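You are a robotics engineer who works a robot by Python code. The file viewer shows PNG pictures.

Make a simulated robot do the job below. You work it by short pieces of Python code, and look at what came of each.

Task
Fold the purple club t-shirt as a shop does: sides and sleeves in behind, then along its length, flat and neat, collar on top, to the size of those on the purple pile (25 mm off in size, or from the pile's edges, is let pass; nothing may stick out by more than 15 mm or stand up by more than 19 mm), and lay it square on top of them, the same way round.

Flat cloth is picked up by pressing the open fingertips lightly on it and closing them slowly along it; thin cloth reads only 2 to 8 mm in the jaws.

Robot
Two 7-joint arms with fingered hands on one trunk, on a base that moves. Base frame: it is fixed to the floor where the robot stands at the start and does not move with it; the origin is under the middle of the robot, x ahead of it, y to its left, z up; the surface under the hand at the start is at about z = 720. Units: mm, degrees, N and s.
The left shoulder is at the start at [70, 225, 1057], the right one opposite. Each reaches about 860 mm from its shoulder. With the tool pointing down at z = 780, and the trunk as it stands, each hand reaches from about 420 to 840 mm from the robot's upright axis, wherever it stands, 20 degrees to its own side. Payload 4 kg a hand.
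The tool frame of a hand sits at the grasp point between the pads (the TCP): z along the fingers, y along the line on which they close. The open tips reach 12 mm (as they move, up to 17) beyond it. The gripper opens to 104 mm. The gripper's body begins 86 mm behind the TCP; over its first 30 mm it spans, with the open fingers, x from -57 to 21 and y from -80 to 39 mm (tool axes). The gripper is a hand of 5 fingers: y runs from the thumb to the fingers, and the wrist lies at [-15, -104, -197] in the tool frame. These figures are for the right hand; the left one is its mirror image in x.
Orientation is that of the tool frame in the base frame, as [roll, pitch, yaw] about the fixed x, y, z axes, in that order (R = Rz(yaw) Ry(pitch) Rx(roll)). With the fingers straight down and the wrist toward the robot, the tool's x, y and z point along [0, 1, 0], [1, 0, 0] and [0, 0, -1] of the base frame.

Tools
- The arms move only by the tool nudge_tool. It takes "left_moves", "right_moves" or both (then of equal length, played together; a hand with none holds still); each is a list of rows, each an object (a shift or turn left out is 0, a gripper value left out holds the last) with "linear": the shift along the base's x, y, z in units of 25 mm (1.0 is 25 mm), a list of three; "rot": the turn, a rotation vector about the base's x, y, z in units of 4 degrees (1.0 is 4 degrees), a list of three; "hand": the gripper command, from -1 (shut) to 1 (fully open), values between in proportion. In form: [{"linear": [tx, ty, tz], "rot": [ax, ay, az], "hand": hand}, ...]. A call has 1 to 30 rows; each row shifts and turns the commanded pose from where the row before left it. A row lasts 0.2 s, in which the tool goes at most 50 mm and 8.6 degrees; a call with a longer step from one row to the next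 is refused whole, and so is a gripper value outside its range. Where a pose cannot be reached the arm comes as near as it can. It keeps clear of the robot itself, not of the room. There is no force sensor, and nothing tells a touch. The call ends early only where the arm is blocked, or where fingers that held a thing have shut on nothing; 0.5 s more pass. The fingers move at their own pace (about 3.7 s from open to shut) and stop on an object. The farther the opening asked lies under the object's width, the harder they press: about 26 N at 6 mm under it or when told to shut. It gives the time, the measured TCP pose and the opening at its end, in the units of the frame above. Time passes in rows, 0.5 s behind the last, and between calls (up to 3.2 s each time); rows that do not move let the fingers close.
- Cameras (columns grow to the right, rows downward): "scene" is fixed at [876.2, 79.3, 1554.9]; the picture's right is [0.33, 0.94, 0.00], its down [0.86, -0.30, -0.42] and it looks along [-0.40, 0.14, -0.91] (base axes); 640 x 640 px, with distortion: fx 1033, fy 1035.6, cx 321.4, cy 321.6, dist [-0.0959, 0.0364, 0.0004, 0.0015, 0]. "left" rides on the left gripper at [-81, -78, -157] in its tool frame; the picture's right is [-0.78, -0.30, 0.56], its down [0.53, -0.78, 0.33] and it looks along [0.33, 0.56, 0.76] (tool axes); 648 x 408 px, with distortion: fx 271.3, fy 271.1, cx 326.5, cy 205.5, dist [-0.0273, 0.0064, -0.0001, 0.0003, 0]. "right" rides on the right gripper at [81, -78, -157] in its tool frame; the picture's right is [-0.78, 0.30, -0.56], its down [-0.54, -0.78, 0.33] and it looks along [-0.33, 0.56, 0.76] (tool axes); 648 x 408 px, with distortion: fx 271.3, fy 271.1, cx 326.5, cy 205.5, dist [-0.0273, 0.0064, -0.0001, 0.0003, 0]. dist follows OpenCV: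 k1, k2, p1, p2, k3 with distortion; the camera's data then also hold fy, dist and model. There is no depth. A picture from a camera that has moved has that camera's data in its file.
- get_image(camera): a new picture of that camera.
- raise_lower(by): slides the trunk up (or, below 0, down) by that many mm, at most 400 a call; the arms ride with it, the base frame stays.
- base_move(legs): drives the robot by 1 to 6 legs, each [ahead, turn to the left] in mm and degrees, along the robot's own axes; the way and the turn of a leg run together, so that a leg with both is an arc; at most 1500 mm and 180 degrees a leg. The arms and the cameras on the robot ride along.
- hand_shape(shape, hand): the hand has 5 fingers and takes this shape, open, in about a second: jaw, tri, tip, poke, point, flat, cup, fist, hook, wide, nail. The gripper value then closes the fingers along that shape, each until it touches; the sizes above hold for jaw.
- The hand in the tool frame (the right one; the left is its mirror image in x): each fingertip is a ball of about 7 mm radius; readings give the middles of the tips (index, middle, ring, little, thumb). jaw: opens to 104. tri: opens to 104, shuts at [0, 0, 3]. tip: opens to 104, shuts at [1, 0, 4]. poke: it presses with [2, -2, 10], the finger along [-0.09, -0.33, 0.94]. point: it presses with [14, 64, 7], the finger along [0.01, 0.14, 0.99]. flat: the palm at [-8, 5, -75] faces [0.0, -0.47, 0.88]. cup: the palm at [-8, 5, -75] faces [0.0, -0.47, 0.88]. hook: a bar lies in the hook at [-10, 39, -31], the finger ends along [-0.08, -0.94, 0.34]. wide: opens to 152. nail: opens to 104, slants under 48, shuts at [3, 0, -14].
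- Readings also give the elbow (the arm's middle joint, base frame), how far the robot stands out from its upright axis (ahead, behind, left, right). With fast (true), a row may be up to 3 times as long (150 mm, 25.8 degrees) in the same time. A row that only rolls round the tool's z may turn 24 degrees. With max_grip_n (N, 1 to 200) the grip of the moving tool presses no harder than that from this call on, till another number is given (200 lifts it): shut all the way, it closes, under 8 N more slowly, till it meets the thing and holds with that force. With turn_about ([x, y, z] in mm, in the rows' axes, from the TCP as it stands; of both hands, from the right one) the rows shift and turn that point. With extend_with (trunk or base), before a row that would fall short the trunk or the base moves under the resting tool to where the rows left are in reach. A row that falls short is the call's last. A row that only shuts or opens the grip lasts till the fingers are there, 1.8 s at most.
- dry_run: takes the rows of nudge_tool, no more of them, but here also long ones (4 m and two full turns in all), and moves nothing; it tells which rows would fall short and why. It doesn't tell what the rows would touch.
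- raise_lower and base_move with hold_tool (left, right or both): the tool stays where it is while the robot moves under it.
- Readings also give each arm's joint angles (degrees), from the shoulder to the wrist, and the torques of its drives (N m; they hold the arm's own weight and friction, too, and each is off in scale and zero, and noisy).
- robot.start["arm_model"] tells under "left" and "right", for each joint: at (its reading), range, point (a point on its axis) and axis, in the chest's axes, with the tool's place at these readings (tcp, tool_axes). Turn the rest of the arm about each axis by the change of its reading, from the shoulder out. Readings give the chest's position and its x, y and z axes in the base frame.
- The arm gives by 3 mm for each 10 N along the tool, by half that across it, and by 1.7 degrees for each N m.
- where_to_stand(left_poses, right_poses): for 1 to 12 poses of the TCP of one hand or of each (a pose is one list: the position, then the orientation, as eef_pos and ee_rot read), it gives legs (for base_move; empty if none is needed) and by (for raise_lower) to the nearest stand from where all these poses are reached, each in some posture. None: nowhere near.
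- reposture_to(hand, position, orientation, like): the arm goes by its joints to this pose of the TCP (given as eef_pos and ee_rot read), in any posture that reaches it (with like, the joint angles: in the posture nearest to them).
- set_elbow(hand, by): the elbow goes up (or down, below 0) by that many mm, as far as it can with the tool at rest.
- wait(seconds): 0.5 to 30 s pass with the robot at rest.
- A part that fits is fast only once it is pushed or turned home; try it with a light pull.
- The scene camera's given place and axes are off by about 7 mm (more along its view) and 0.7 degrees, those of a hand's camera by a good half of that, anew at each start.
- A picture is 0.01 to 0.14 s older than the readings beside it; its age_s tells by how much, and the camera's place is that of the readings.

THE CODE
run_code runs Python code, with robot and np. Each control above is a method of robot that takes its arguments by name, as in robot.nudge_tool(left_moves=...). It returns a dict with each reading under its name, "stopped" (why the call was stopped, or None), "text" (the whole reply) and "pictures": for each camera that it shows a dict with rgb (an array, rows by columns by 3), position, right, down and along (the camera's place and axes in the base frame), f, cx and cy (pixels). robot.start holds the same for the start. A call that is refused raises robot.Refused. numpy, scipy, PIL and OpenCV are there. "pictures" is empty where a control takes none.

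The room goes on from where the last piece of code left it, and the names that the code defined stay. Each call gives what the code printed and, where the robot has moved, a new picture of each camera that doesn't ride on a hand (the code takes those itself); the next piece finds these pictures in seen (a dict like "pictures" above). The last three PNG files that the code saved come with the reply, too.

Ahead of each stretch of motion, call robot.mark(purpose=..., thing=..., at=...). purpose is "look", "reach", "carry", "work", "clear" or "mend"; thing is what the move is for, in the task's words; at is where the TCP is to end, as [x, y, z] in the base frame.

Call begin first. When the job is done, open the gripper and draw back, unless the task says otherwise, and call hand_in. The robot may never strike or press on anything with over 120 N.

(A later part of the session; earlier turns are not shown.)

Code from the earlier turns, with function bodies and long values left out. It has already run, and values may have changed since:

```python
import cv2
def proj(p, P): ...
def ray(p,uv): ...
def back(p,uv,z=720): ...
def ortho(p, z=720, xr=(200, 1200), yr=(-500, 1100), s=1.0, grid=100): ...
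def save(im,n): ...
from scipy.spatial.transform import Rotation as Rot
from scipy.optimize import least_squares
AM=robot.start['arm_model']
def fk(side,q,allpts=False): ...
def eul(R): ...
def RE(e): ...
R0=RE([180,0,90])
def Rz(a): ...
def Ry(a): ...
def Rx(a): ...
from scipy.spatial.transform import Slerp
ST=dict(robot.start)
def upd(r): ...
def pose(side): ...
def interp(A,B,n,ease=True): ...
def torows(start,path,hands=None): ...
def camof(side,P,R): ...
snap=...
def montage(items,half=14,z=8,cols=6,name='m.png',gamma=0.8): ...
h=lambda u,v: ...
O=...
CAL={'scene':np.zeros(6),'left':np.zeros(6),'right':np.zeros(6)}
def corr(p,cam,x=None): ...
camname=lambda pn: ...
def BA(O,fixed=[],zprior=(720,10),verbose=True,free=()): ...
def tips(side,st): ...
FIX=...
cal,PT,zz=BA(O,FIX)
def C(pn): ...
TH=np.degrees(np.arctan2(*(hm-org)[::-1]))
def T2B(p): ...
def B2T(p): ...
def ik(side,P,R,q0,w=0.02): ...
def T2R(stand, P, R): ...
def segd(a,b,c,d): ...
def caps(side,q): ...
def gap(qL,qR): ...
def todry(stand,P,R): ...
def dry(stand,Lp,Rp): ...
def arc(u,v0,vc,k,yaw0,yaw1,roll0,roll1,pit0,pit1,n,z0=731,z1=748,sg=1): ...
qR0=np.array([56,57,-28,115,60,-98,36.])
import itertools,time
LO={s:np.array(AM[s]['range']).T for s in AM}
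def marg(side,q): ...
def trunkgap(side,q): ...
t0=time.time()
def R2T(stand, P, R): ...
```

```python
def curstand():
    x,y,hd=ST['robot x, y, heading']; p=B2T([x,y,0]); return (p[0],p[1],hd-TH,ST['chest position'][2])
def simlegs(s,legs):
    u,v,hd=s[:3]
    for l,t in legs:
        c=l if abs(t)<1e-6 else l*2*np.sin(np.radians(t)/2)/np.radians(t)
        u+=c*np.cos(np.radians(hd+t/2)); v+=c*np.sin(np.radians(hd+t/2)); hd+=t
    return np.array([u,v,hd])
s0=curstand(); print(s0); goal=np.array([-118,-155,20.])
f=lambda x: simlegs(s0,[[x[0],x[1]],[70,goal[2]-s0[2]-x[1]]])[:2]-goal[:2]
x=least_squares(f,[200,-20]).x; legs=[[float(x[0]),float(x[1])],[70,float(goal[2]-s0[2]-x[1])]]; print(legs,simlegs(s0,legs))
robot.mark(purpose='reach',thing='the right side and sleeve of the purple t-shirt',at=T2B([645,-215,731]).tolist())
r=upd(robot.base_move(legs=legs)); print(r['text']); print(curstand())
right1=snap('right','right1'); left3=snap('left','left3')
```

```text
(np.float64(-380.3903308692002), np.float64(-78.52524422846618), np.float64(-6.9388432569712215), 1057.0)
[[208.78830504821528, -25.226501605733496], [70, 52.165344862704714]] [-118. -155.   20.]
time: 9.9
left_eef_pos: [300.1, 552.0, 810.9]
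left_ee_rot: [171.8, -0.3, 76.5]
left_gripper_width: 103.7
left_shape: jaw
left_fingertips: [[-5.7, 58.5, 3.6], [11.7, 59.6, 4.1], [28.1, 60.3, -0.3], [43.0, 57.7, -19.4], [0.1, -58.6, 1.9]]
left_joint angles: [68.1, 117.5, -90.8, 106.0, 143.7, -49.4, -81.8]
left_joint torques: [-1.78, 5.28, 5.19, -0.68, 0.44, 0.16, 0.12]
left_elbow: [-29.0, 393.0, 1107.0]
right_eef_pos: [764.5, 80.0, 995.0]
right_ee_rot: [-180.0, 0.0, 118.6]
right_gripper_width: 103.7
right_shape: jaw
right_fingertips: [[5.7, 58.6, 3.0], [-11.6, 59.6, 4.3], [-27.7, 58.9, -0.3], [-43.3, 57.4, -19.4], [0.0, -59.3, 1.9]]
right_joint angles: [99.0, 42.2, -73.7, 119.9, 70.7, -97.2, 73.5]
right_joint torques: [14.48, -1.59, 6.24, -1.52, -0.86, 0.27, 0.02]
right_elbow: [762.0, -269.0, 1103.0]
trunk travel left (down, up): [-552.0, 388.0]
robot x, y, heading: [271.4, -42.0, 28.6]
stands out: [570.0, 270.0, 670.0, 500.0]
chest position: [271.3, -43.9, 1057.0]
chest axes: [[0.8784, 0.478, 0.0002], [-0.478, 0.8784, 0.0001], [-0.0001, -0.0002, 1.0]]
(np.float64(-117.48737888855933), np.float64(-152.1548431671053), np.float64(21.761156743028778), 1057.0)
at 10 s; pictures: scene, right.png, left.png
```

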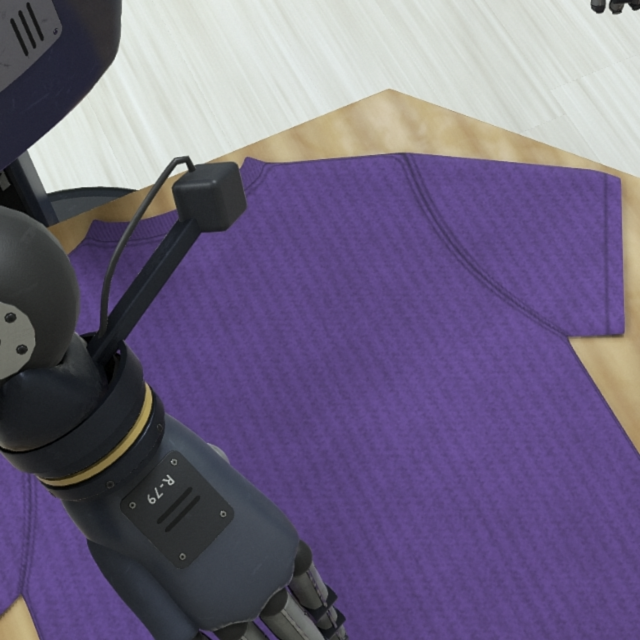

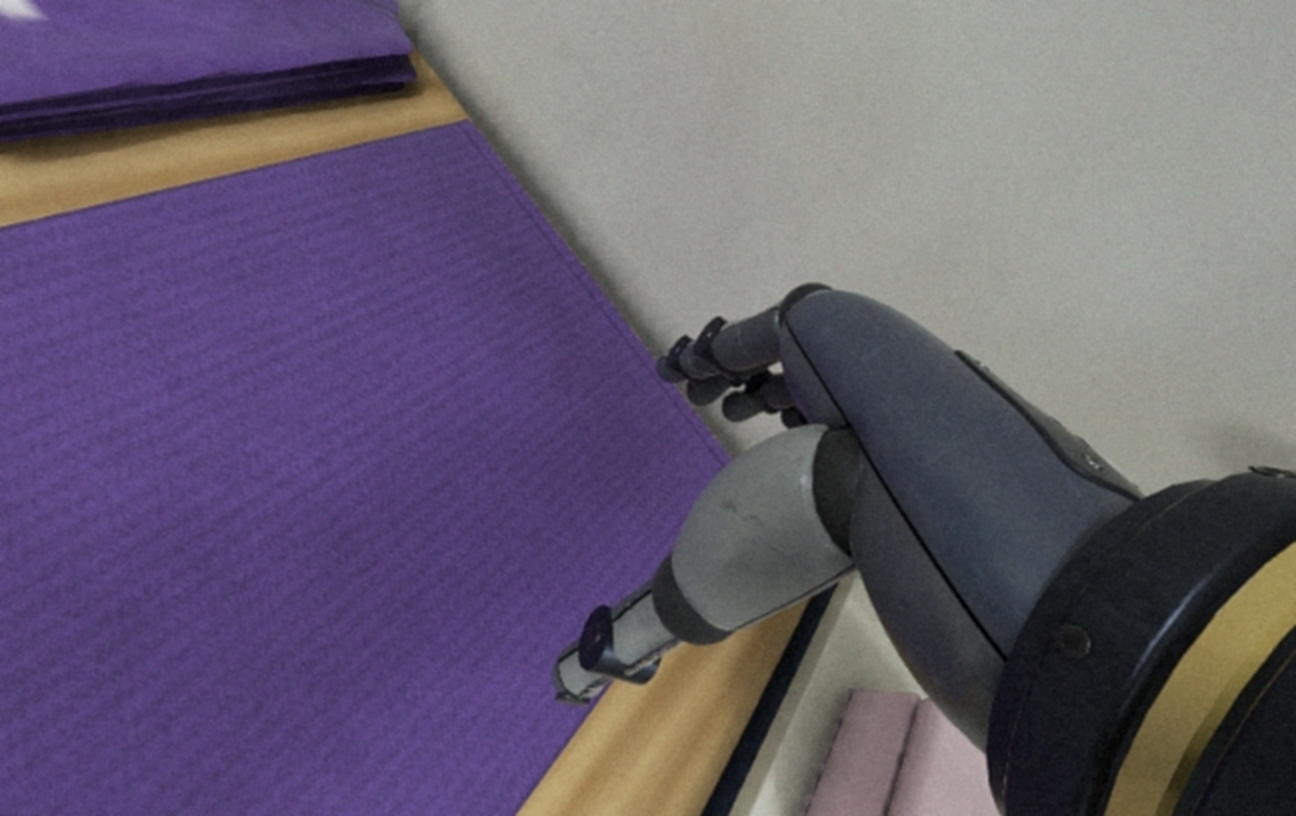

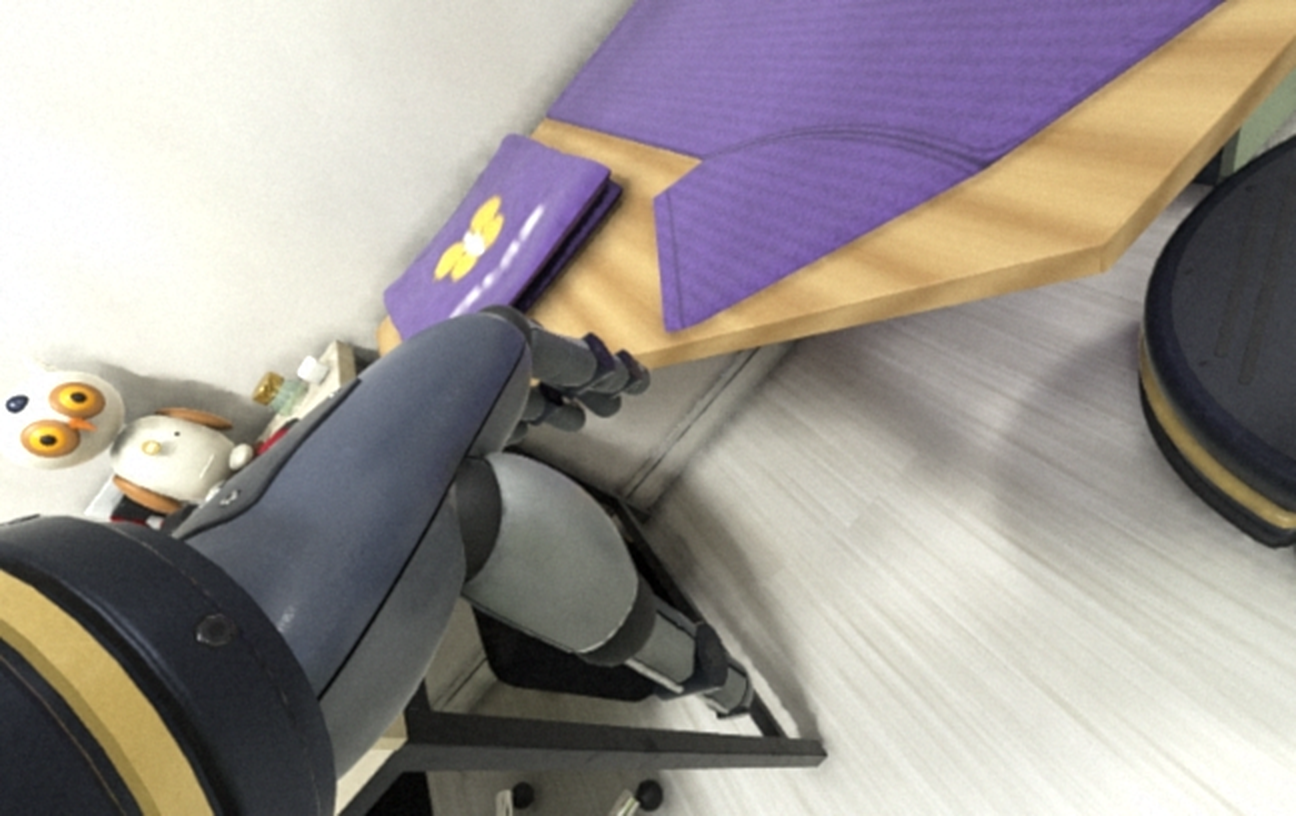

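```python
it=[]
for pn,ns in(('right1',['hemL','pFR']),('left3',['hemL','pitL','slLlo','slLup','pFR','pNR','pFL']),('left2',['hemR','hemL','ctL','cbL'])):
    for n in ns: it.append((n,pn,tuple(proj(C(pn),PT[n]))))
montage(it,cols=5)
print('left desk foot',B2T(back(C('left3'),[h(826,762),h(645,520)],0)).round())
```

```text
left desk foot [[ 81. 700.   0.]
 [683. 710.   0.]]
at 10 s; pictures: m.png
```

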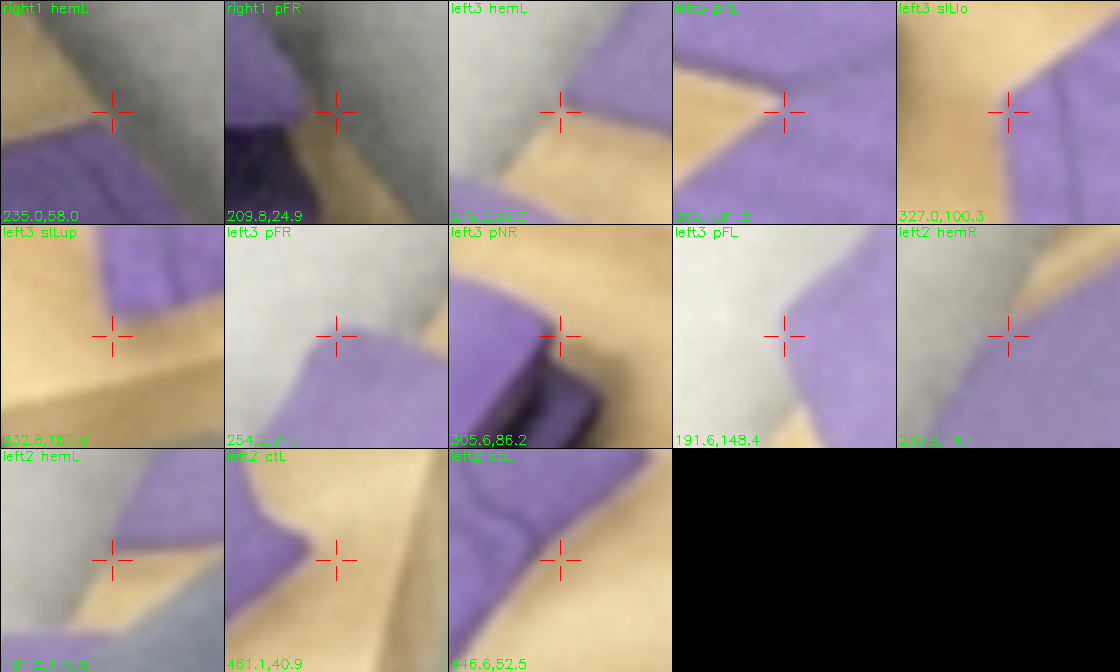

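```python
O+= [('hemL','right1',(233.8,59.0)),('pFR','right1',(206.8,26.0)),('hemL','left3',(272.8,57.6)),('pitL','left3',(350.8,79.4)),('slLlo','left3',(326.0,99.0)),('slLup','left3',(332.2,165.6)),('pFR','left3',(252.6,65.8)),('pNR','left3',(305.0,84.4)),('pFL','left3',(190.8,146.4)),('hemR','left2',(260.0,43.8)),('hemL','left2',(187.6,168.9)),('ctL','left2',(458.2,39.3)),('cbL','left2',(444.6,49.6))]
cal,PT,zz=BA(O,FIX); CAL.update(cal)
for k,v in PT.items(): print(k,B2T(v).round(1))
```

```text
cost 20.987212179286253 z [722.7 752.8] [1.1 2.2]
{'scene': array([ 0.87,  5.29, 18.24, -0.56,  0.31, -0.11]), 'left': array([-1.48,  1.12, -1.25, -0.03, -0.08, -0.06]), 'right': array([ 1.72,  4.34, -1.08,  0.03,  0.07,  0.1 ])}
cbL [359.6 212.3 723. ] [1. 1.]
cbR [381.3  34.1 722.7] [1.3 1.2]
ctL [346.8 197.4 722.7] [1. 1.]
ctR [364.8  46.  722.8] [1.3 1.2]
hemL [1024.   451.2  722.4] [1.6 1.3]
hemR [1080.7  -41.2  722.6] [3.6 2. ]
pFL [947.2 774.7 754.1] [3.3 2.2]
pFR [986.6 503.  754.5] [1.8 1.3]
pNL [631.3 729.8 752.8] [1.4 2.8]
pNR [670.6 459.9 749.7] [1.  0.8]
pctR [997.3 567.5 752.8] [5.  1.6]
pitL [612.7 403.8 722.4] [0.8 0.8]
pitR [671.1 -91.9 722.4] [1.5 1.2]
shR [442.  -81.  722.7] [1.4 1.3]
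slLlo [626.8 451.9 722.9] [0.7 0.7]
slLup [482.8 519.4 722.6] [0.7 0.8]
slRlo [ 698.4 -137.3  722.7] [1.9 1.6]
slRup [ 573.1 -236.   722.7] [1.7 1.9]
[-1.  -0.2  0.5 -0.3  0.2 -0.4 -0.5 -0.1  0.6  0.4  0.3  0.1  0.1  0.1
 -0.3 -0.1 -1.  -0.6  1.4 -0.2  0.1 -0.6 -1.4  0.3 -0.6  0.5 -0.8 -0.4
 -0.2 -0.8  0.  -0.   0.   0.  -0.   0.   0.   0.2  0.1  0.3 -0.1  0.2
 -0.4 -0.2  1.1 -0.   0.2  0.3  0.2  0.3 -0.  -0.  -0.1 -0.1  0.  -0.
 -0.2  0.6  0.7 -0.9 -1.3  0.4 -1.   0.5  0.8 -0.4  0.4  0.1  1.6  0.2
 -0.1  0.2  0.3  0.2 -0.4 -0.2 -0.4  0.8  0.6 -0.5 -0.1  0.8 -0.2 -0.1
 -0.4 -0.4  0.   0.8 -0.2  0.2  0.   0.6  0.8  1. ]
cbL [3.00e-01 8.98e+01 7.23e+02]
cbR [ 7.000e-01 -8.970e+01  7.227e+02]
ctL [-14.1  76.6 722.7]
ctR [-14.3 -75.9 722.8]
hemL [688.4 247.9 722.4]
hemR [ 686.2 -247.8  722.6]
pFL [650.7 578.3 754.1]
pFR [657.5 303.8 754.5]
pNL [331.7 571.3 752.8]
pNR [338.7 298.6 749.7]
pctR [675.8 366.6 752.8]
pitL [274.5 249.9 722.4]
pitR [ 273.4 -249.3  722.4]
shR [  47.3 -211.2  722.7]
slLlo [294.2 296.  722.9]
slLup [159.3 380.1 722.6]
slRlo [ 295.2 -297.6  722.7]
slRup [ 159.  -380.7  722.7]
at 10 s; pictures: none, as the robot has not moved
```

```python
from scipy.interpolate import CubicSpline, PchipInterpolator
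from scipy.spatial.transform import RotationSpline
def TB(P,R): return T2B(P),Rz(TH)@R
def tpose(side):
    P,R=pose(side); return B2T(P),Rz(-TH)@R
def HR(yaw=0,pit=0,roll=0): return Rx(roll)@Ry(-pit)@Rz(yaw)@R0
def spline(W,n,ease=0.6,wrot=4.0):
    P=np.array([w[0] for w in W],float); Rs=Rot.from_matrix([w[1] for w in W])
    d=np.maximum(np.maximum(np.linalg.norm(np.diff(P,axis=0),axis=1),wrot*np.degrees((Rs[1:]*Rs[:-1].inv()).magnitude())),1e-3)
    t=np.r_[0,np.cumsum(d)]/d.sum()
    s=np.arange(1,n+1)/n; s=np.clip((1-ease)*s+ease*(0.5-0.5*np.cos(np.pi*s)),0,1)
    Pp=PchipInterpolator(t,P)(s); Rr=Slerp(t,Rs)(np.clip(s,0,t[-1])).as_matrix()
    return list(zip(Pp,Rr))
def hv(w): return float(np.clip(-1+2*w/104,-1,1))
CMD={}
def cur(side): return CMD[side] if side in CMD else tpose(side)
def mk(L=None,R=None,hL=None,hR=None):
    kw={}; n=max(len(L or []),len(R or []))
    for side,p,hh in(('left',L,hL),('right',R,hR)):
        if p is None: continue
        p=list(p)+[p[-1]]*(n-len(p))
        if hh is not None and np.isscalar(hh): hh=[hh]+[None]*(n-1)
        if hh is not None: hh=list(hh)+[None]*(n-len(hh))
        kw[side+'_moves']=torows(TB(*cur(side)),[TB(*a) for a in p],hh)
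    return kw
def steps(kw): return {k:(round(max(np.linalg.norm(r['linear']) for r in v)*25,1),round(max(np.linalg.norm(r['rot']) for r in v)*4,1),len(v)) for k,v in kw.items()}
def rep():
    for s in('left','right'):
        P,R=tpose(s); e=''
        if s in CMD: e=f"err {(P-CMD[s][0]).round(1)} {Rot.from_matrix(R@CMD[s][1].T).as_rotvec(degrees=True).round(1)}"
        print(s,P.round(1),e,'w',ST[s+'_gripper_width'],'q',ST[s+'_joint angles'],'tq',ST[s+'_joint torques'],'elb',B2T(ST[s+'_elbow']).round())
        print('   tips',B2T(tips(s,ST)).round(1).tolist())
    print('t',ST['time'],'stand',np.round(curstand(),1),'stopped',ST['stopped'])
def go(L=None,R=None,hL=None,hR=None,check=True,**opt):
    kw=mk(L,R,hL,hR); print(steps(kw))
    if check:
        d=robot.dry_run(**kw)
        if 'every row is in reach' not in d['text']: print('NOT RUN',d['text']); return None
    r=upd(robot.nudge_tool(**kw,**opt))
    if r['stopped']: print(r['text']); CMD.clear()
    else:
        if L is not None: CMD['left']=L[-1]
        if R is not None: CMD['right']=R[-1]
    rep(); return r
gR=(np.array([642,-213,755.]),HR(90,20)); gL=(np.array([175,-333,755.]),HR(-88))
RP=spline([tpose('right'),(np.array([560,-185,880.]),HR(65,13)),gR],17)
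LP=spline([tpose('left'),(np.array([170,230,830.]),HR(-35,4)),(np.array([240,-30,830.]),HR(-60)),(np.array([200,-260,800.]),HR(-82)),gL],27,ease=0.5)
kw=mk(LP,RP,hv(38),hv(38)); print(steps(kw)); print(robot.dry_run(**kw)['text'])
```

```text
{'left_moves': (np.float64(43.1), np.float64(3.9), 27), 'right_moves': (np.float64(29.0), np.float64(5.9), 27)}
every row is in reach
left fingertips at the last pose, as now bent (base frame): [[586.0, -245.0, 752.0], [603.0, -243.0, 751.0], [620.0, -242.0, 755.0], [635.0, -236.0, 774.0], [574.0, -128.0, 753.0]]
right fingertips at the last pose, as now bent (base frame): [[1021.0, 45.0, 750.0], [1037.0, 48.0, 755.0], [1052.0, 50.0, 765.0], [1060.0, 49.0, 788.0], [1040.0, -70.0, 753.0]]
at 10 s; pictures: scene
```

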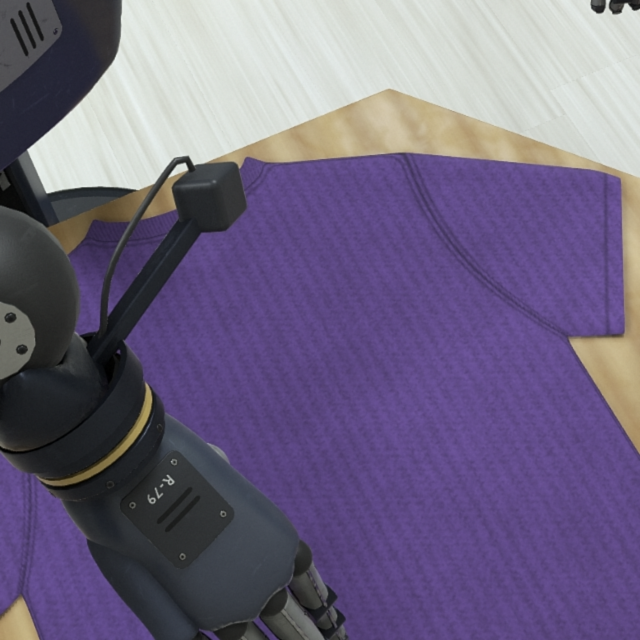

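```python
robot.mark(purpose='reach',thing='the right side and sleeve of the purple t-shirt',at=T2B(gR[0]).tolist())
r=go(LP,RP,hv(38),hv(38),check=False)
print(ST['left_fingertips'],ST['right_fingertips'])
right2=snap('right','right2'); left4=snap('left','left4')
```

```text
{'left_moves': (np.float64(43.1), np.float64(3.9), 27), 'right_moves': (np.float64(29.0), np.float64(5.9), 27)}
left [ 174.7 -332.9  754.5] err [-0.3  0.1 -0.5] [ 0.1  0.1 -0. ] w 36.6 q [64.5, -16.4, -92.5, 96.0, 64.9, -60.2, 1.9] tq [8.66, -5.23, 5.65, 2.96, -0.2, 0.91, 0.12] elb [166.  80. 921.]
   tips [[169.9, -358.6, 750.7], [186.4, -358.4, 750.5], [202.1, -358.1, 754.6], [217.8, -360.9, 766.7], [174.0, -306.0, 751.5]]
right [ 642.  -212.9  754.6] err [-0.   0.1 -0.4] [-0.2  0.1 -0.1] w 39.2 q [68.5, 48.1, -71.5, 62.0, 102.7, -51.6, -73.1] tq [17.82, 3.7, 6.22, 1.42, 0.39, 0.59, -0.01] elb [ 321. -473.  976.]
   tips [[638.0, -187.0, 748.6], [653.8, -187.3, 754.6], [667.8, -187.0, 763.4], [678.2, -183.9, 780.4], [641.8, -239.8, 753.6]]
t 15.9 stand [-117.5 -152.2   21.7 1056.1] stopped None
[[-5.6, 25.5, 3.8], [10.9, 25.9, 3.9], [26.6, 26.1, -0.2], [42.1, 29.4, -12.3], [0.3, -26.9, 3.0]] [[5.8, 25.9, 4.2], [-11.1, 25.6, 3.9], [-27.3, 25.9, 0.4], [-42.8, 29.0, -12.0], [0.5, -26.9, 1.0]]
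at 16 s; pictures: scene, right.png, left.png
```

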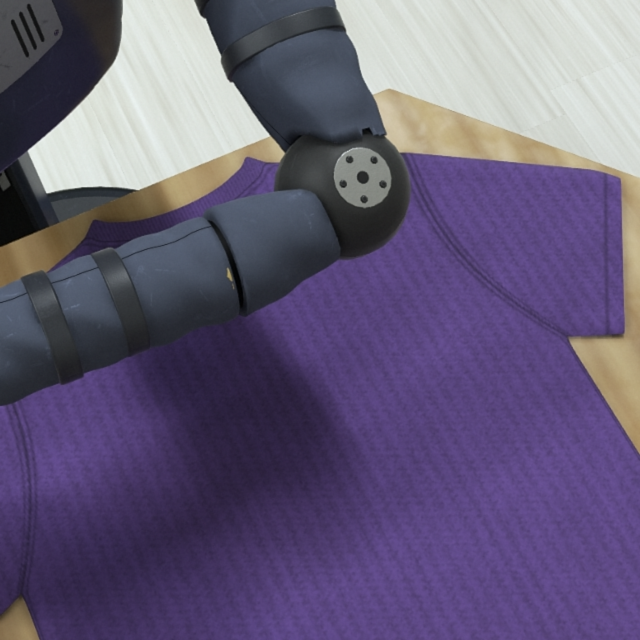

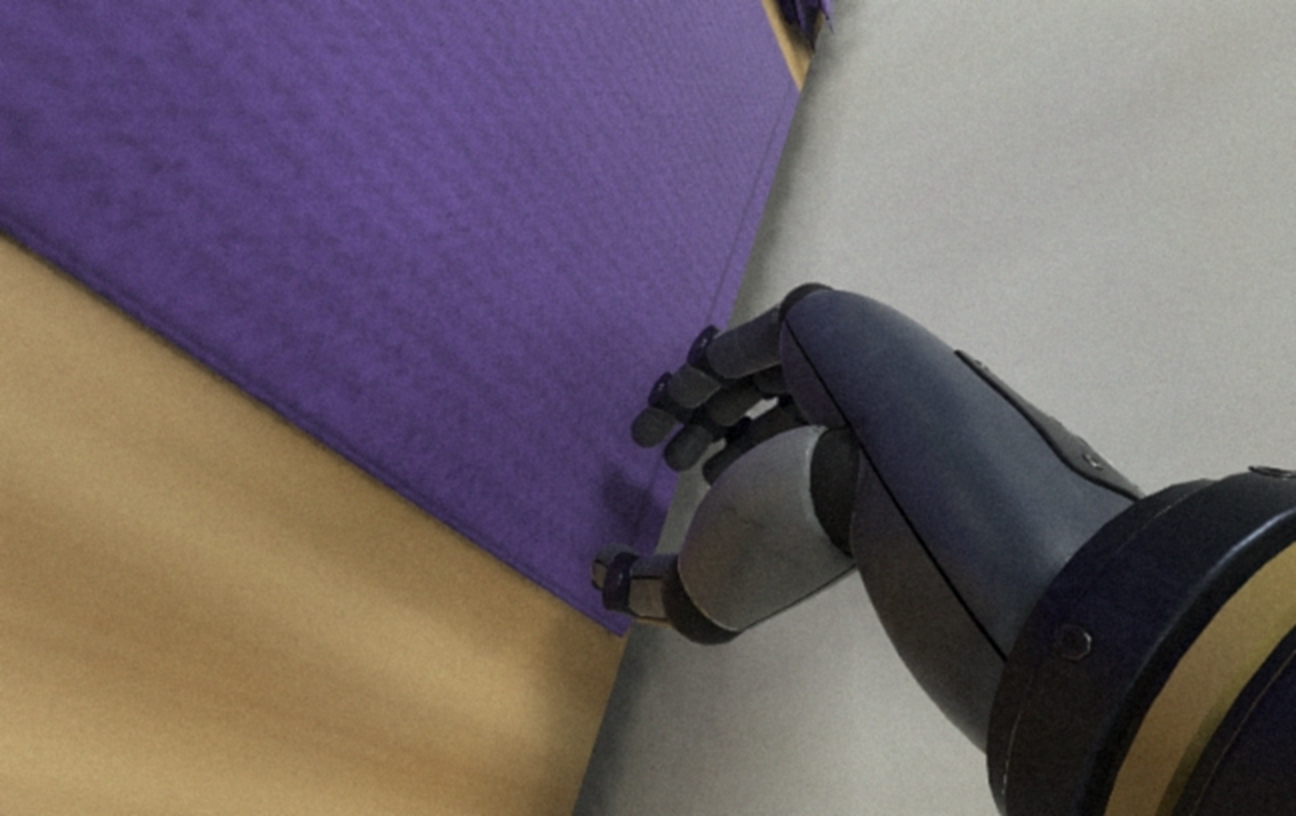

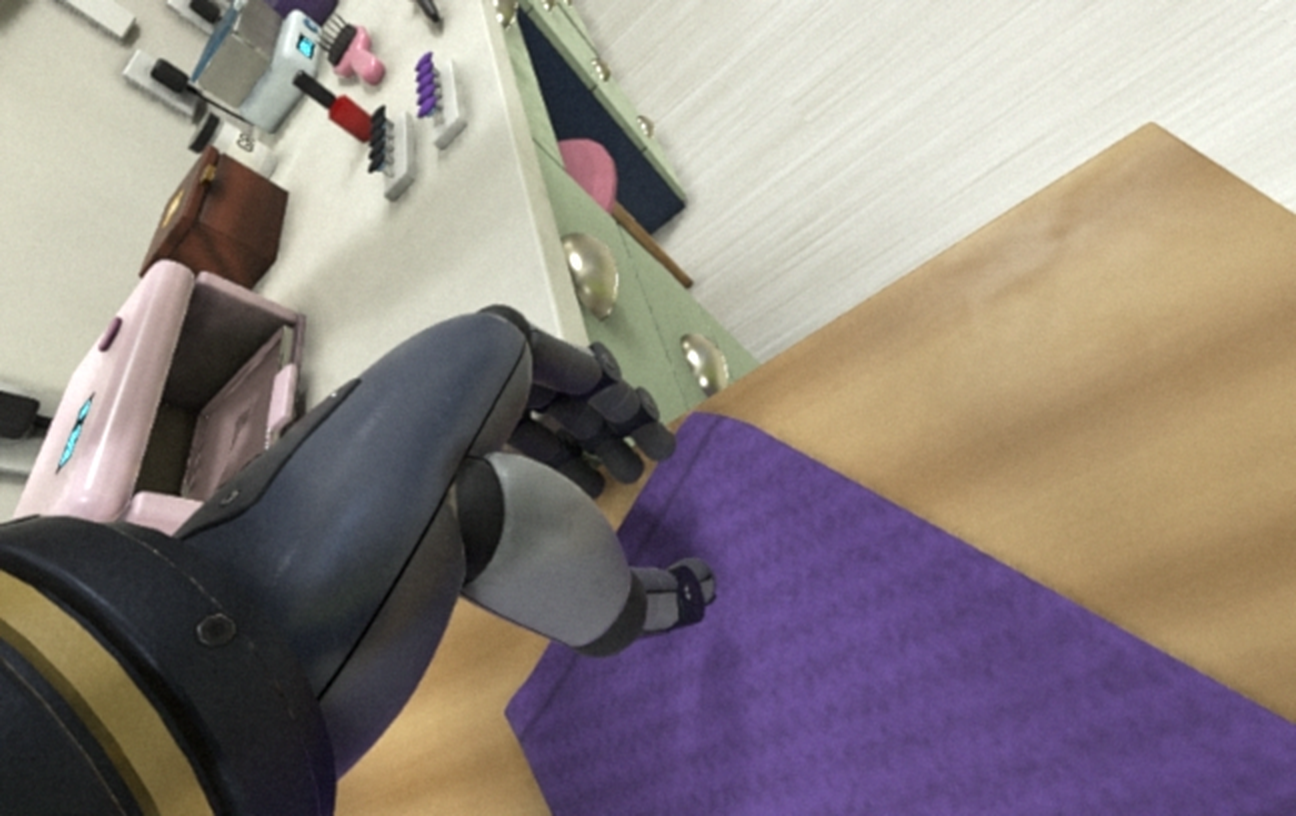

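```python
def orthoT(p,z=722.5,ur=(-50,750),vr=(-450,700),s=1.0,grid=50,marks=(),gamma=1.0):
    us=np.arange(ur[1],ur[0],-1/s); vs=np.arange(vr[1],vr[0],-1/s)
    U,V=np.meshgrid(us,vs,indexing='ij')
    uv=proj(p,T2B(np.stack([U,V,np.full_like(U,z)],-1))).astype(np.float32)
    im=np.ascontiguousarray(cv2.remap(p['rgb'],uv[...,0],uv[...,1],cv2.INTER_CUBIC))
    if gamma!=1: im=(255*(im/255.)**gamma).astype(np.uint8)
    ov=im.copy()
    if grid:
        for x in range(int(np.ceil(ur[0]/grid)*grid),int(ur[1]),grid):
            r=int(round((ur[1]-x)*s)); cv2.line(ov,(0,r),(im.shape[1],r),(255,255,255),1)
            for a in(im,ov): cv2.putText(a,str(x),(2,r-2),0,0.45,(255,255,0),1)
        for y in range(int(np.ceil(vr[0]/grid)*grid),int(vr[1]),grid):
            c=int(round((vr[1]-y)*s)); cv2.line(ov,(c,0),(c,im.shape[0]),(255,255,255),1)
            for a in(im,ov): cv2.putText(a,str(y),(c+2,12),0,0.45,(255,255,0),1)
    im=cv2.addWeighted(im,0.8,ov,0.2,0)
    for m in marks: cv2.circle(im,(int(round((vr[1]-m[1])*s)),int(round((ur[1]-m[0])*s))),max(2,int(2*s)),(255,0,0),1)
    return im
a=orthoT(C('right2'),ur=(520,720),vr=(-320,-120),s=3,marks=B2T(tips('right',ST)),gamma=0.7)
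b=orthoT(C('left4'),ur=(110,310),vr=(-420,-220),s=3,marks=B2T(tips('left',ST)),gamma=0.7)
save(np.hstack([a,b]),'o1.png')
```

```text
at 16 s; pictures: o1.png
```

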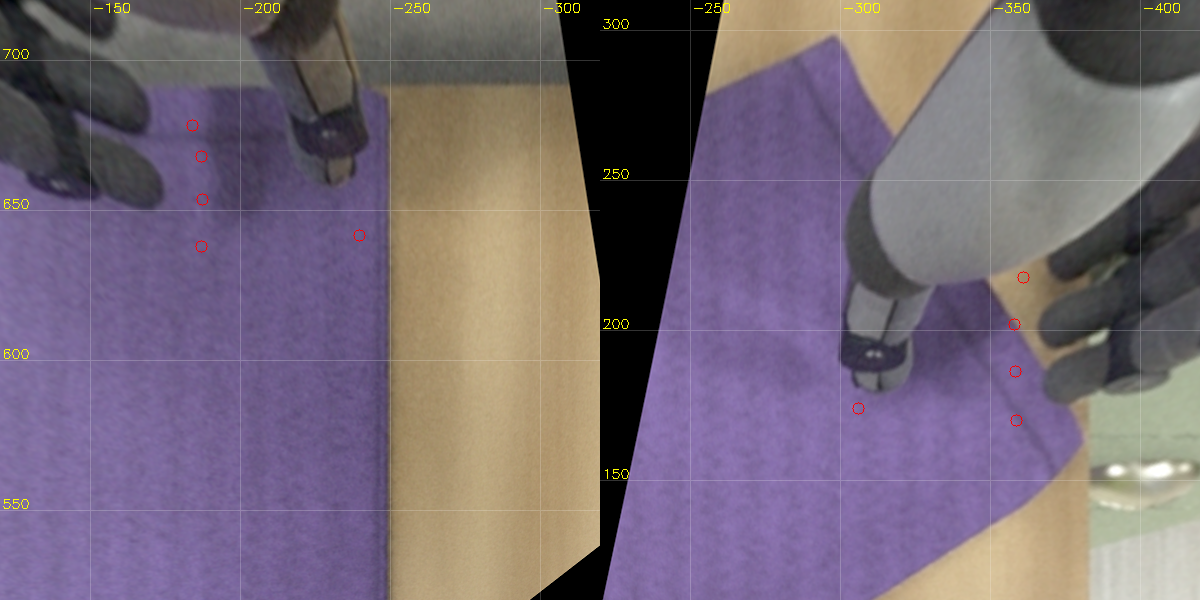

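```python
gR=(np.array([641,-213,733.]),HR(90,16,3.5)); gL=(np.array([175,-333,733.]),HR(-88))
r=go(spline([cur('left'),gL],5,1),spline([cur('right'),gR],5,1))
print(ST['left_fingertips'],ST['right_fingertips'])
p=snap('right','right3'); p=snap('left','left5')
```

```text
{'left_moves': (np.float64(6.8), np.float64(0.0), 5), 'right_moves': (np.float64(6.8), np.float64(1.6), 5)}
left [ 175.  -333.6  733.6] err [-0.  -0.6  0.6] [ 0.  0. -0.] w 37.3 q [59.2, -15.8, -92.4, 94.4, 61.4, -61.1, -1.1] tq [8.17, -5.69, 4.35, 2.65, -0.14, 0.65, 0.05] elb [153.  78. 897.]
   tips [[170.3, -359.2, 729.8], [186.8, -359.1, 729.7], [202.5, -358.7, 733.8], [218.1, -361.5, 745.9], [174.4, -306.7, 730.6]]
right [ 641.1 -212.5  734.4] err [0.1 0.5 1.4] [ 0.1  0.1 -0.2] w 37.5 q [65.7, 45.3, -68.5, 54.6, 108.9, -54.0, -79.4] tq [16.92, 4.14, 5.0, 1.44, 0.33, 0.41, 0.1] elb [ 323. -460.  963.]
   tips [[636.8, -186.3, 730.4], [653.0, -187.0, 735.3], [667.6, -187.2, 743.1], [679.1, -185.2, 759.4], [642.3, -239.4, 730.0]]
t 17.3 stand [-117.5 -152.2   21.7 1057.2] stopped None
[[-5.6, 25.5, 3.8], [10.9, 25.9, 3.9], [26.6, 26.1, -0.2], [42.1, 29.4, -12.3], [0.3, -26.9, 3.0]] [[5.8, 25.9, 4.2], [-11.1, 25.6, 3.9], [-27.3, 25.9, 0.4], [-42.8, 29.0, -12.0], [-0.5, -27.1, 3.0]]
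at 17 s; pictures: scene, right.png, left.png
```

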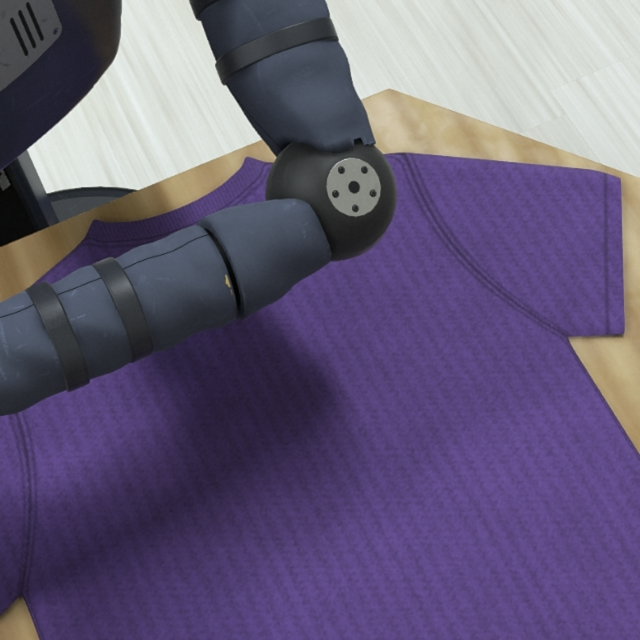

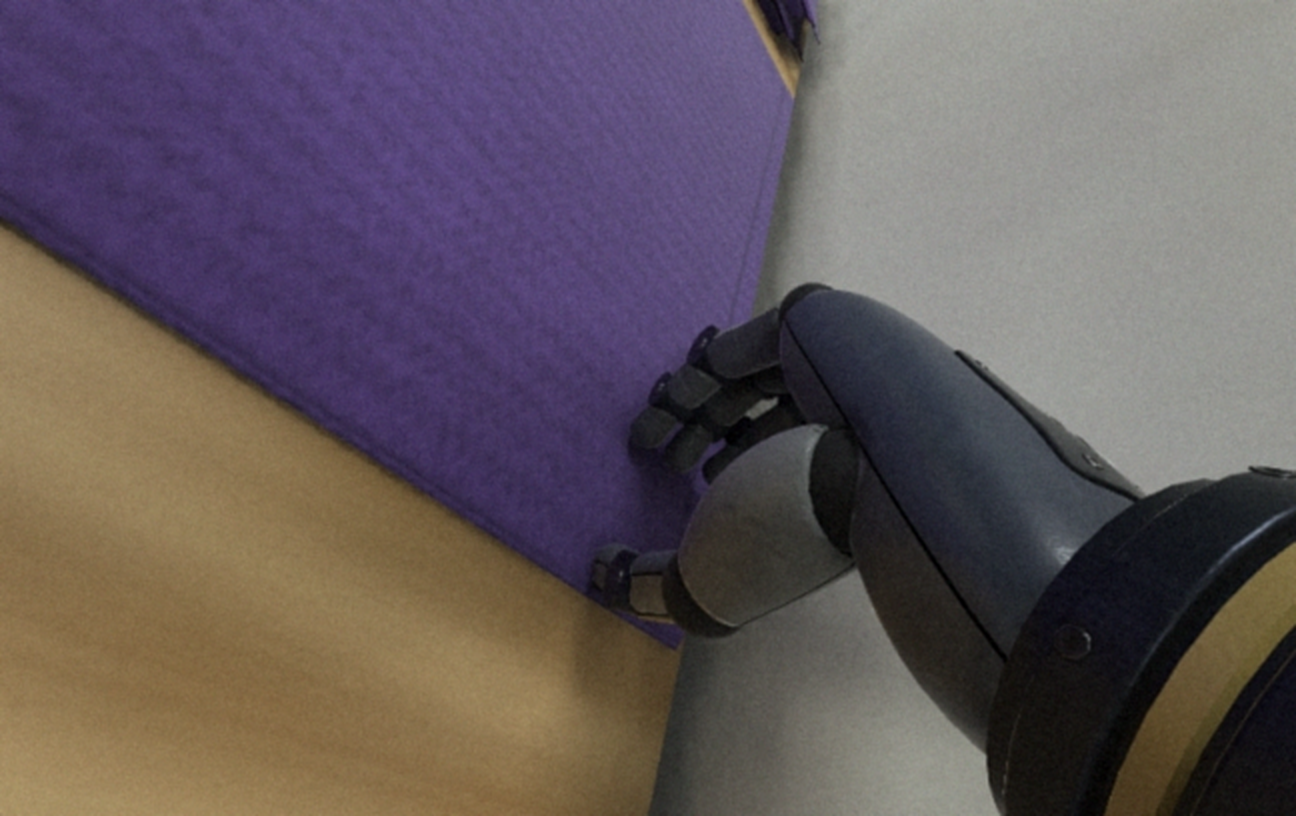

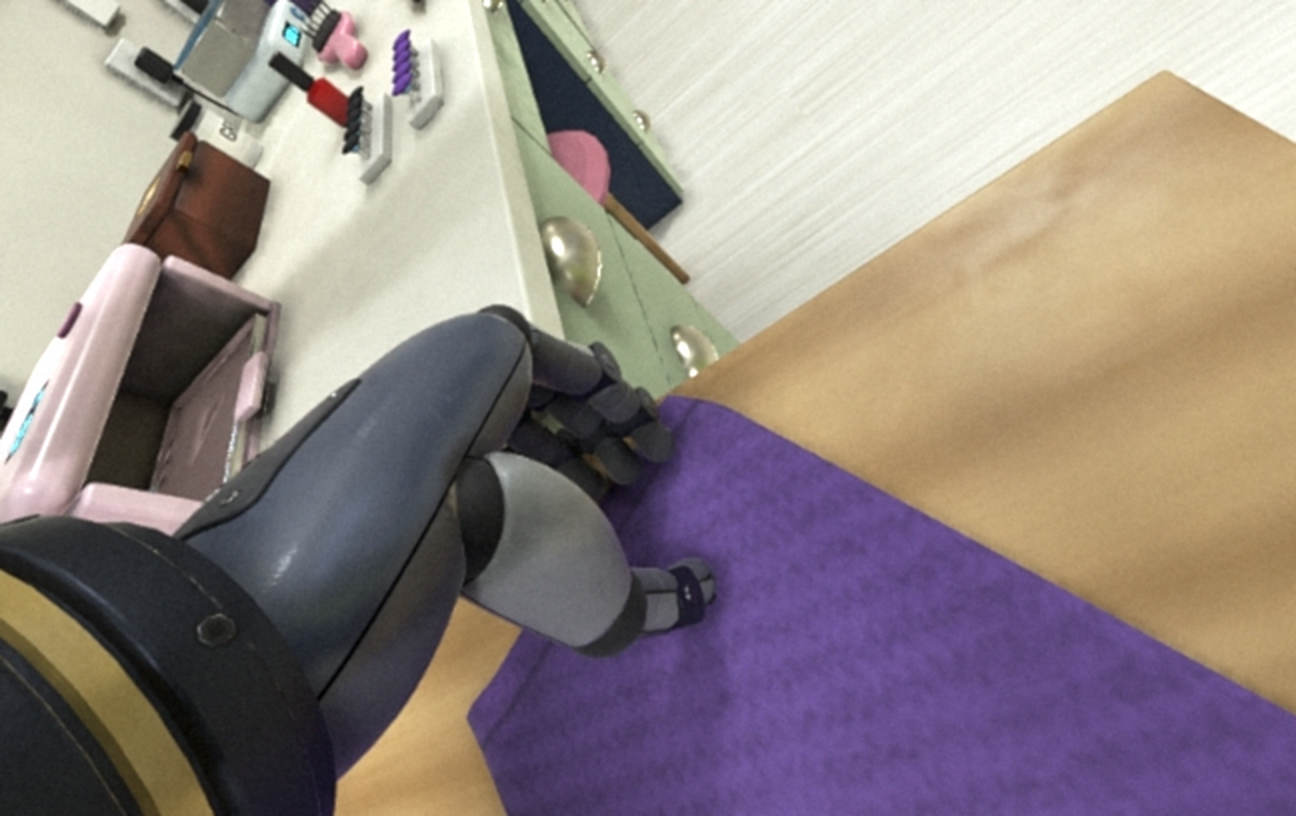

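```python
def dz(side,d,n=2):
    P,R=cur(side); return spline([(P,R),(P+np.array(d,float),R)],n,0)
r=go(dz('left',[0,0,-3]),dz('right',[0,0,-3.5]))
print(ST['left_fingertips'],ST['right_fingertips'])
```

```text
{'left_moves': (np.float64(1.5), np.float64(0.0), 2), 'right_moves': (np.float64(1.8), np.float64(0.0), 2)}
left [ 174.2 -333.9  732.3] err [-0.8 -0.9  2.3] [-0.3 -0.1 -0. ] w 31.2 q [59.0, -15.6, -92.5, 94.4, 61.3, -60.7, -1.2] tq [7.38, -4.86, 3.26, 2.44, -0.15, -0.03, 0.02] elb [153.  79. 895.]
   tips [[169.5, -354.8, 729.7], [186.4, -356.2, 730.3], [202.5, -351.9, 732.4], [218.2, -354.5, 744.4], [173.0, -316.8, 731.7]]
right [ 640.8 -212.2  733.9] err [-0.2  0.8  4.4] [-0.  -0.1 -0.3] w 38.2 q [65.6, 45.3, -68.5, 54.7, 108.7, -53.8, -79.2] tq [14.53, 2.98, 3.46, 1.3, 0.01, 0.27, 0.06] elb [ 323. -460.  962.]
   tips [[636.5, -186.0, 729.8], [652.7, -186.6, 734.8], [667.2, -186.9, 742.6], [678.7, -184.9, 759.0], [642.1, -238.9, 729.4]]
t 18.3 stand [-117.5 -152.2   21.7 1057.2] stopped None
[[-5.5, 20.7, 2.7], [11.4, 22.7, 2.1], [27.6, 19.0, 0.0], [43.2, 22.2, -11.9], [-0.7, -17.1, 0.5]] [[5.8, 25.9, 4.2], [-11.1, 25.6, 3.9], [-27.3, 25.9, 0.4], [-42.8, 29.0, -12.0], [-0.6, -26.9, 3.2]]
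at 18 s; pictures: scene
```

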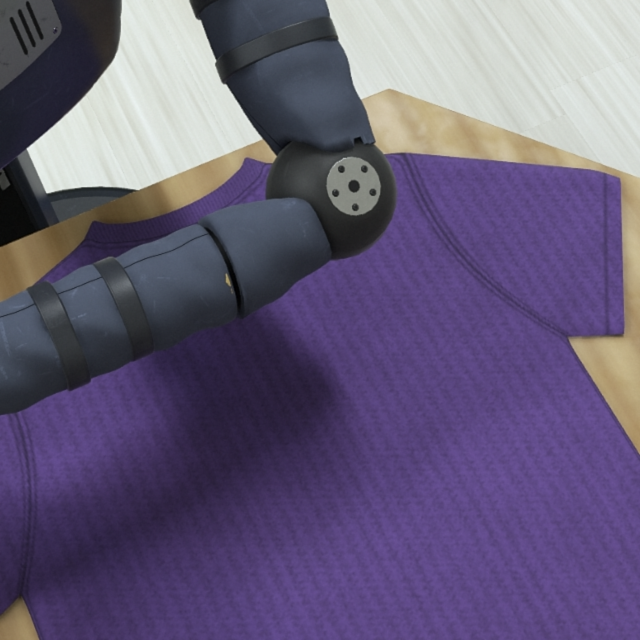

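```python
p=snap('right','right4'); p=snap('left','left6'); p=snap('scene','scene2',False)
a=orthoT(C('left5'),ur=(110,310),vr=(-420,-220),s=3,gamma=0.7)
b=orthoT(C('left6'),ur=(110,310),vr=(-420,-220),s=3,marks=B2T(tips('left',ST)),gamma=0.7)
save(np.hstack([a,b]),'o1.png')
print(r['text'])
```

```text
time: 18.3
left_eef_pos: [582.7, -187.7, 732.3]
left_ee_rot: [179.7, -0.1, 8.8]
left_gripper_width: 31.2
left_shape: jaw
left_fingertips: [[-5.5, 20.7, 2.7], [11.4, 22.7, 2.1], [27.6, 19.0, 0.0], [43.2, 22.2, -11.9], [-0.7, -17.1, 0.5]]
left_joint angles: [59.0, -15.6, -92.5, 94.4, 61.3, -60.7, -1.2]
left_joint torques: [7.38, -4.86, 3.26, 2.44, -0.15, -0.03, 0.02]
left_elbow: [512.0, 220.0, 895.0]
right_eef_pos: [1031.4, -11.3, 733.9]
right_ee_rot: [176.4, 16.1, -174.5]
right_gripper_width: 38.2
right_shape: jaw
right_fingertips: [[5.8, 25.9, 4.2], [-11.1, 25.6, 3.9], [-27.3, 25.9, 0.4], [-42.8, 29.0, -12.0], [-0.6, -26.9, 3.2]]
right_joint angles: [65.6, 45.3, -68.5, 54.7, 108.7, -53.8, -79.2]
right_joint torques: [14.53, 2.98, 3.46, 1.3, 0.01, 0.27, 0.06]
right_elbow: [745.0, -295.0, 962.0]
left joints allow a turn about the tool's z of: [20.0, -30.0]
right joints allow a turn about the tool's z of: [30.0, -30.0]
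trunk travel left (down, up): [-552.0, 388.0]
robot x, y, heading: [271.4, -42.0, 28.5]
stands out: [740.0, 270.0, 310.0, 520.0]
chest position: [270.2, -43.8, 1057.2]
chest axes: [[0.879, 0.4769, 0.0012], [-0.4769, 0.879, -0.0005], [-0.0013, -0.0002, 1.0]]
at 18 s; pictures: right.png, left.png, o1.png
```

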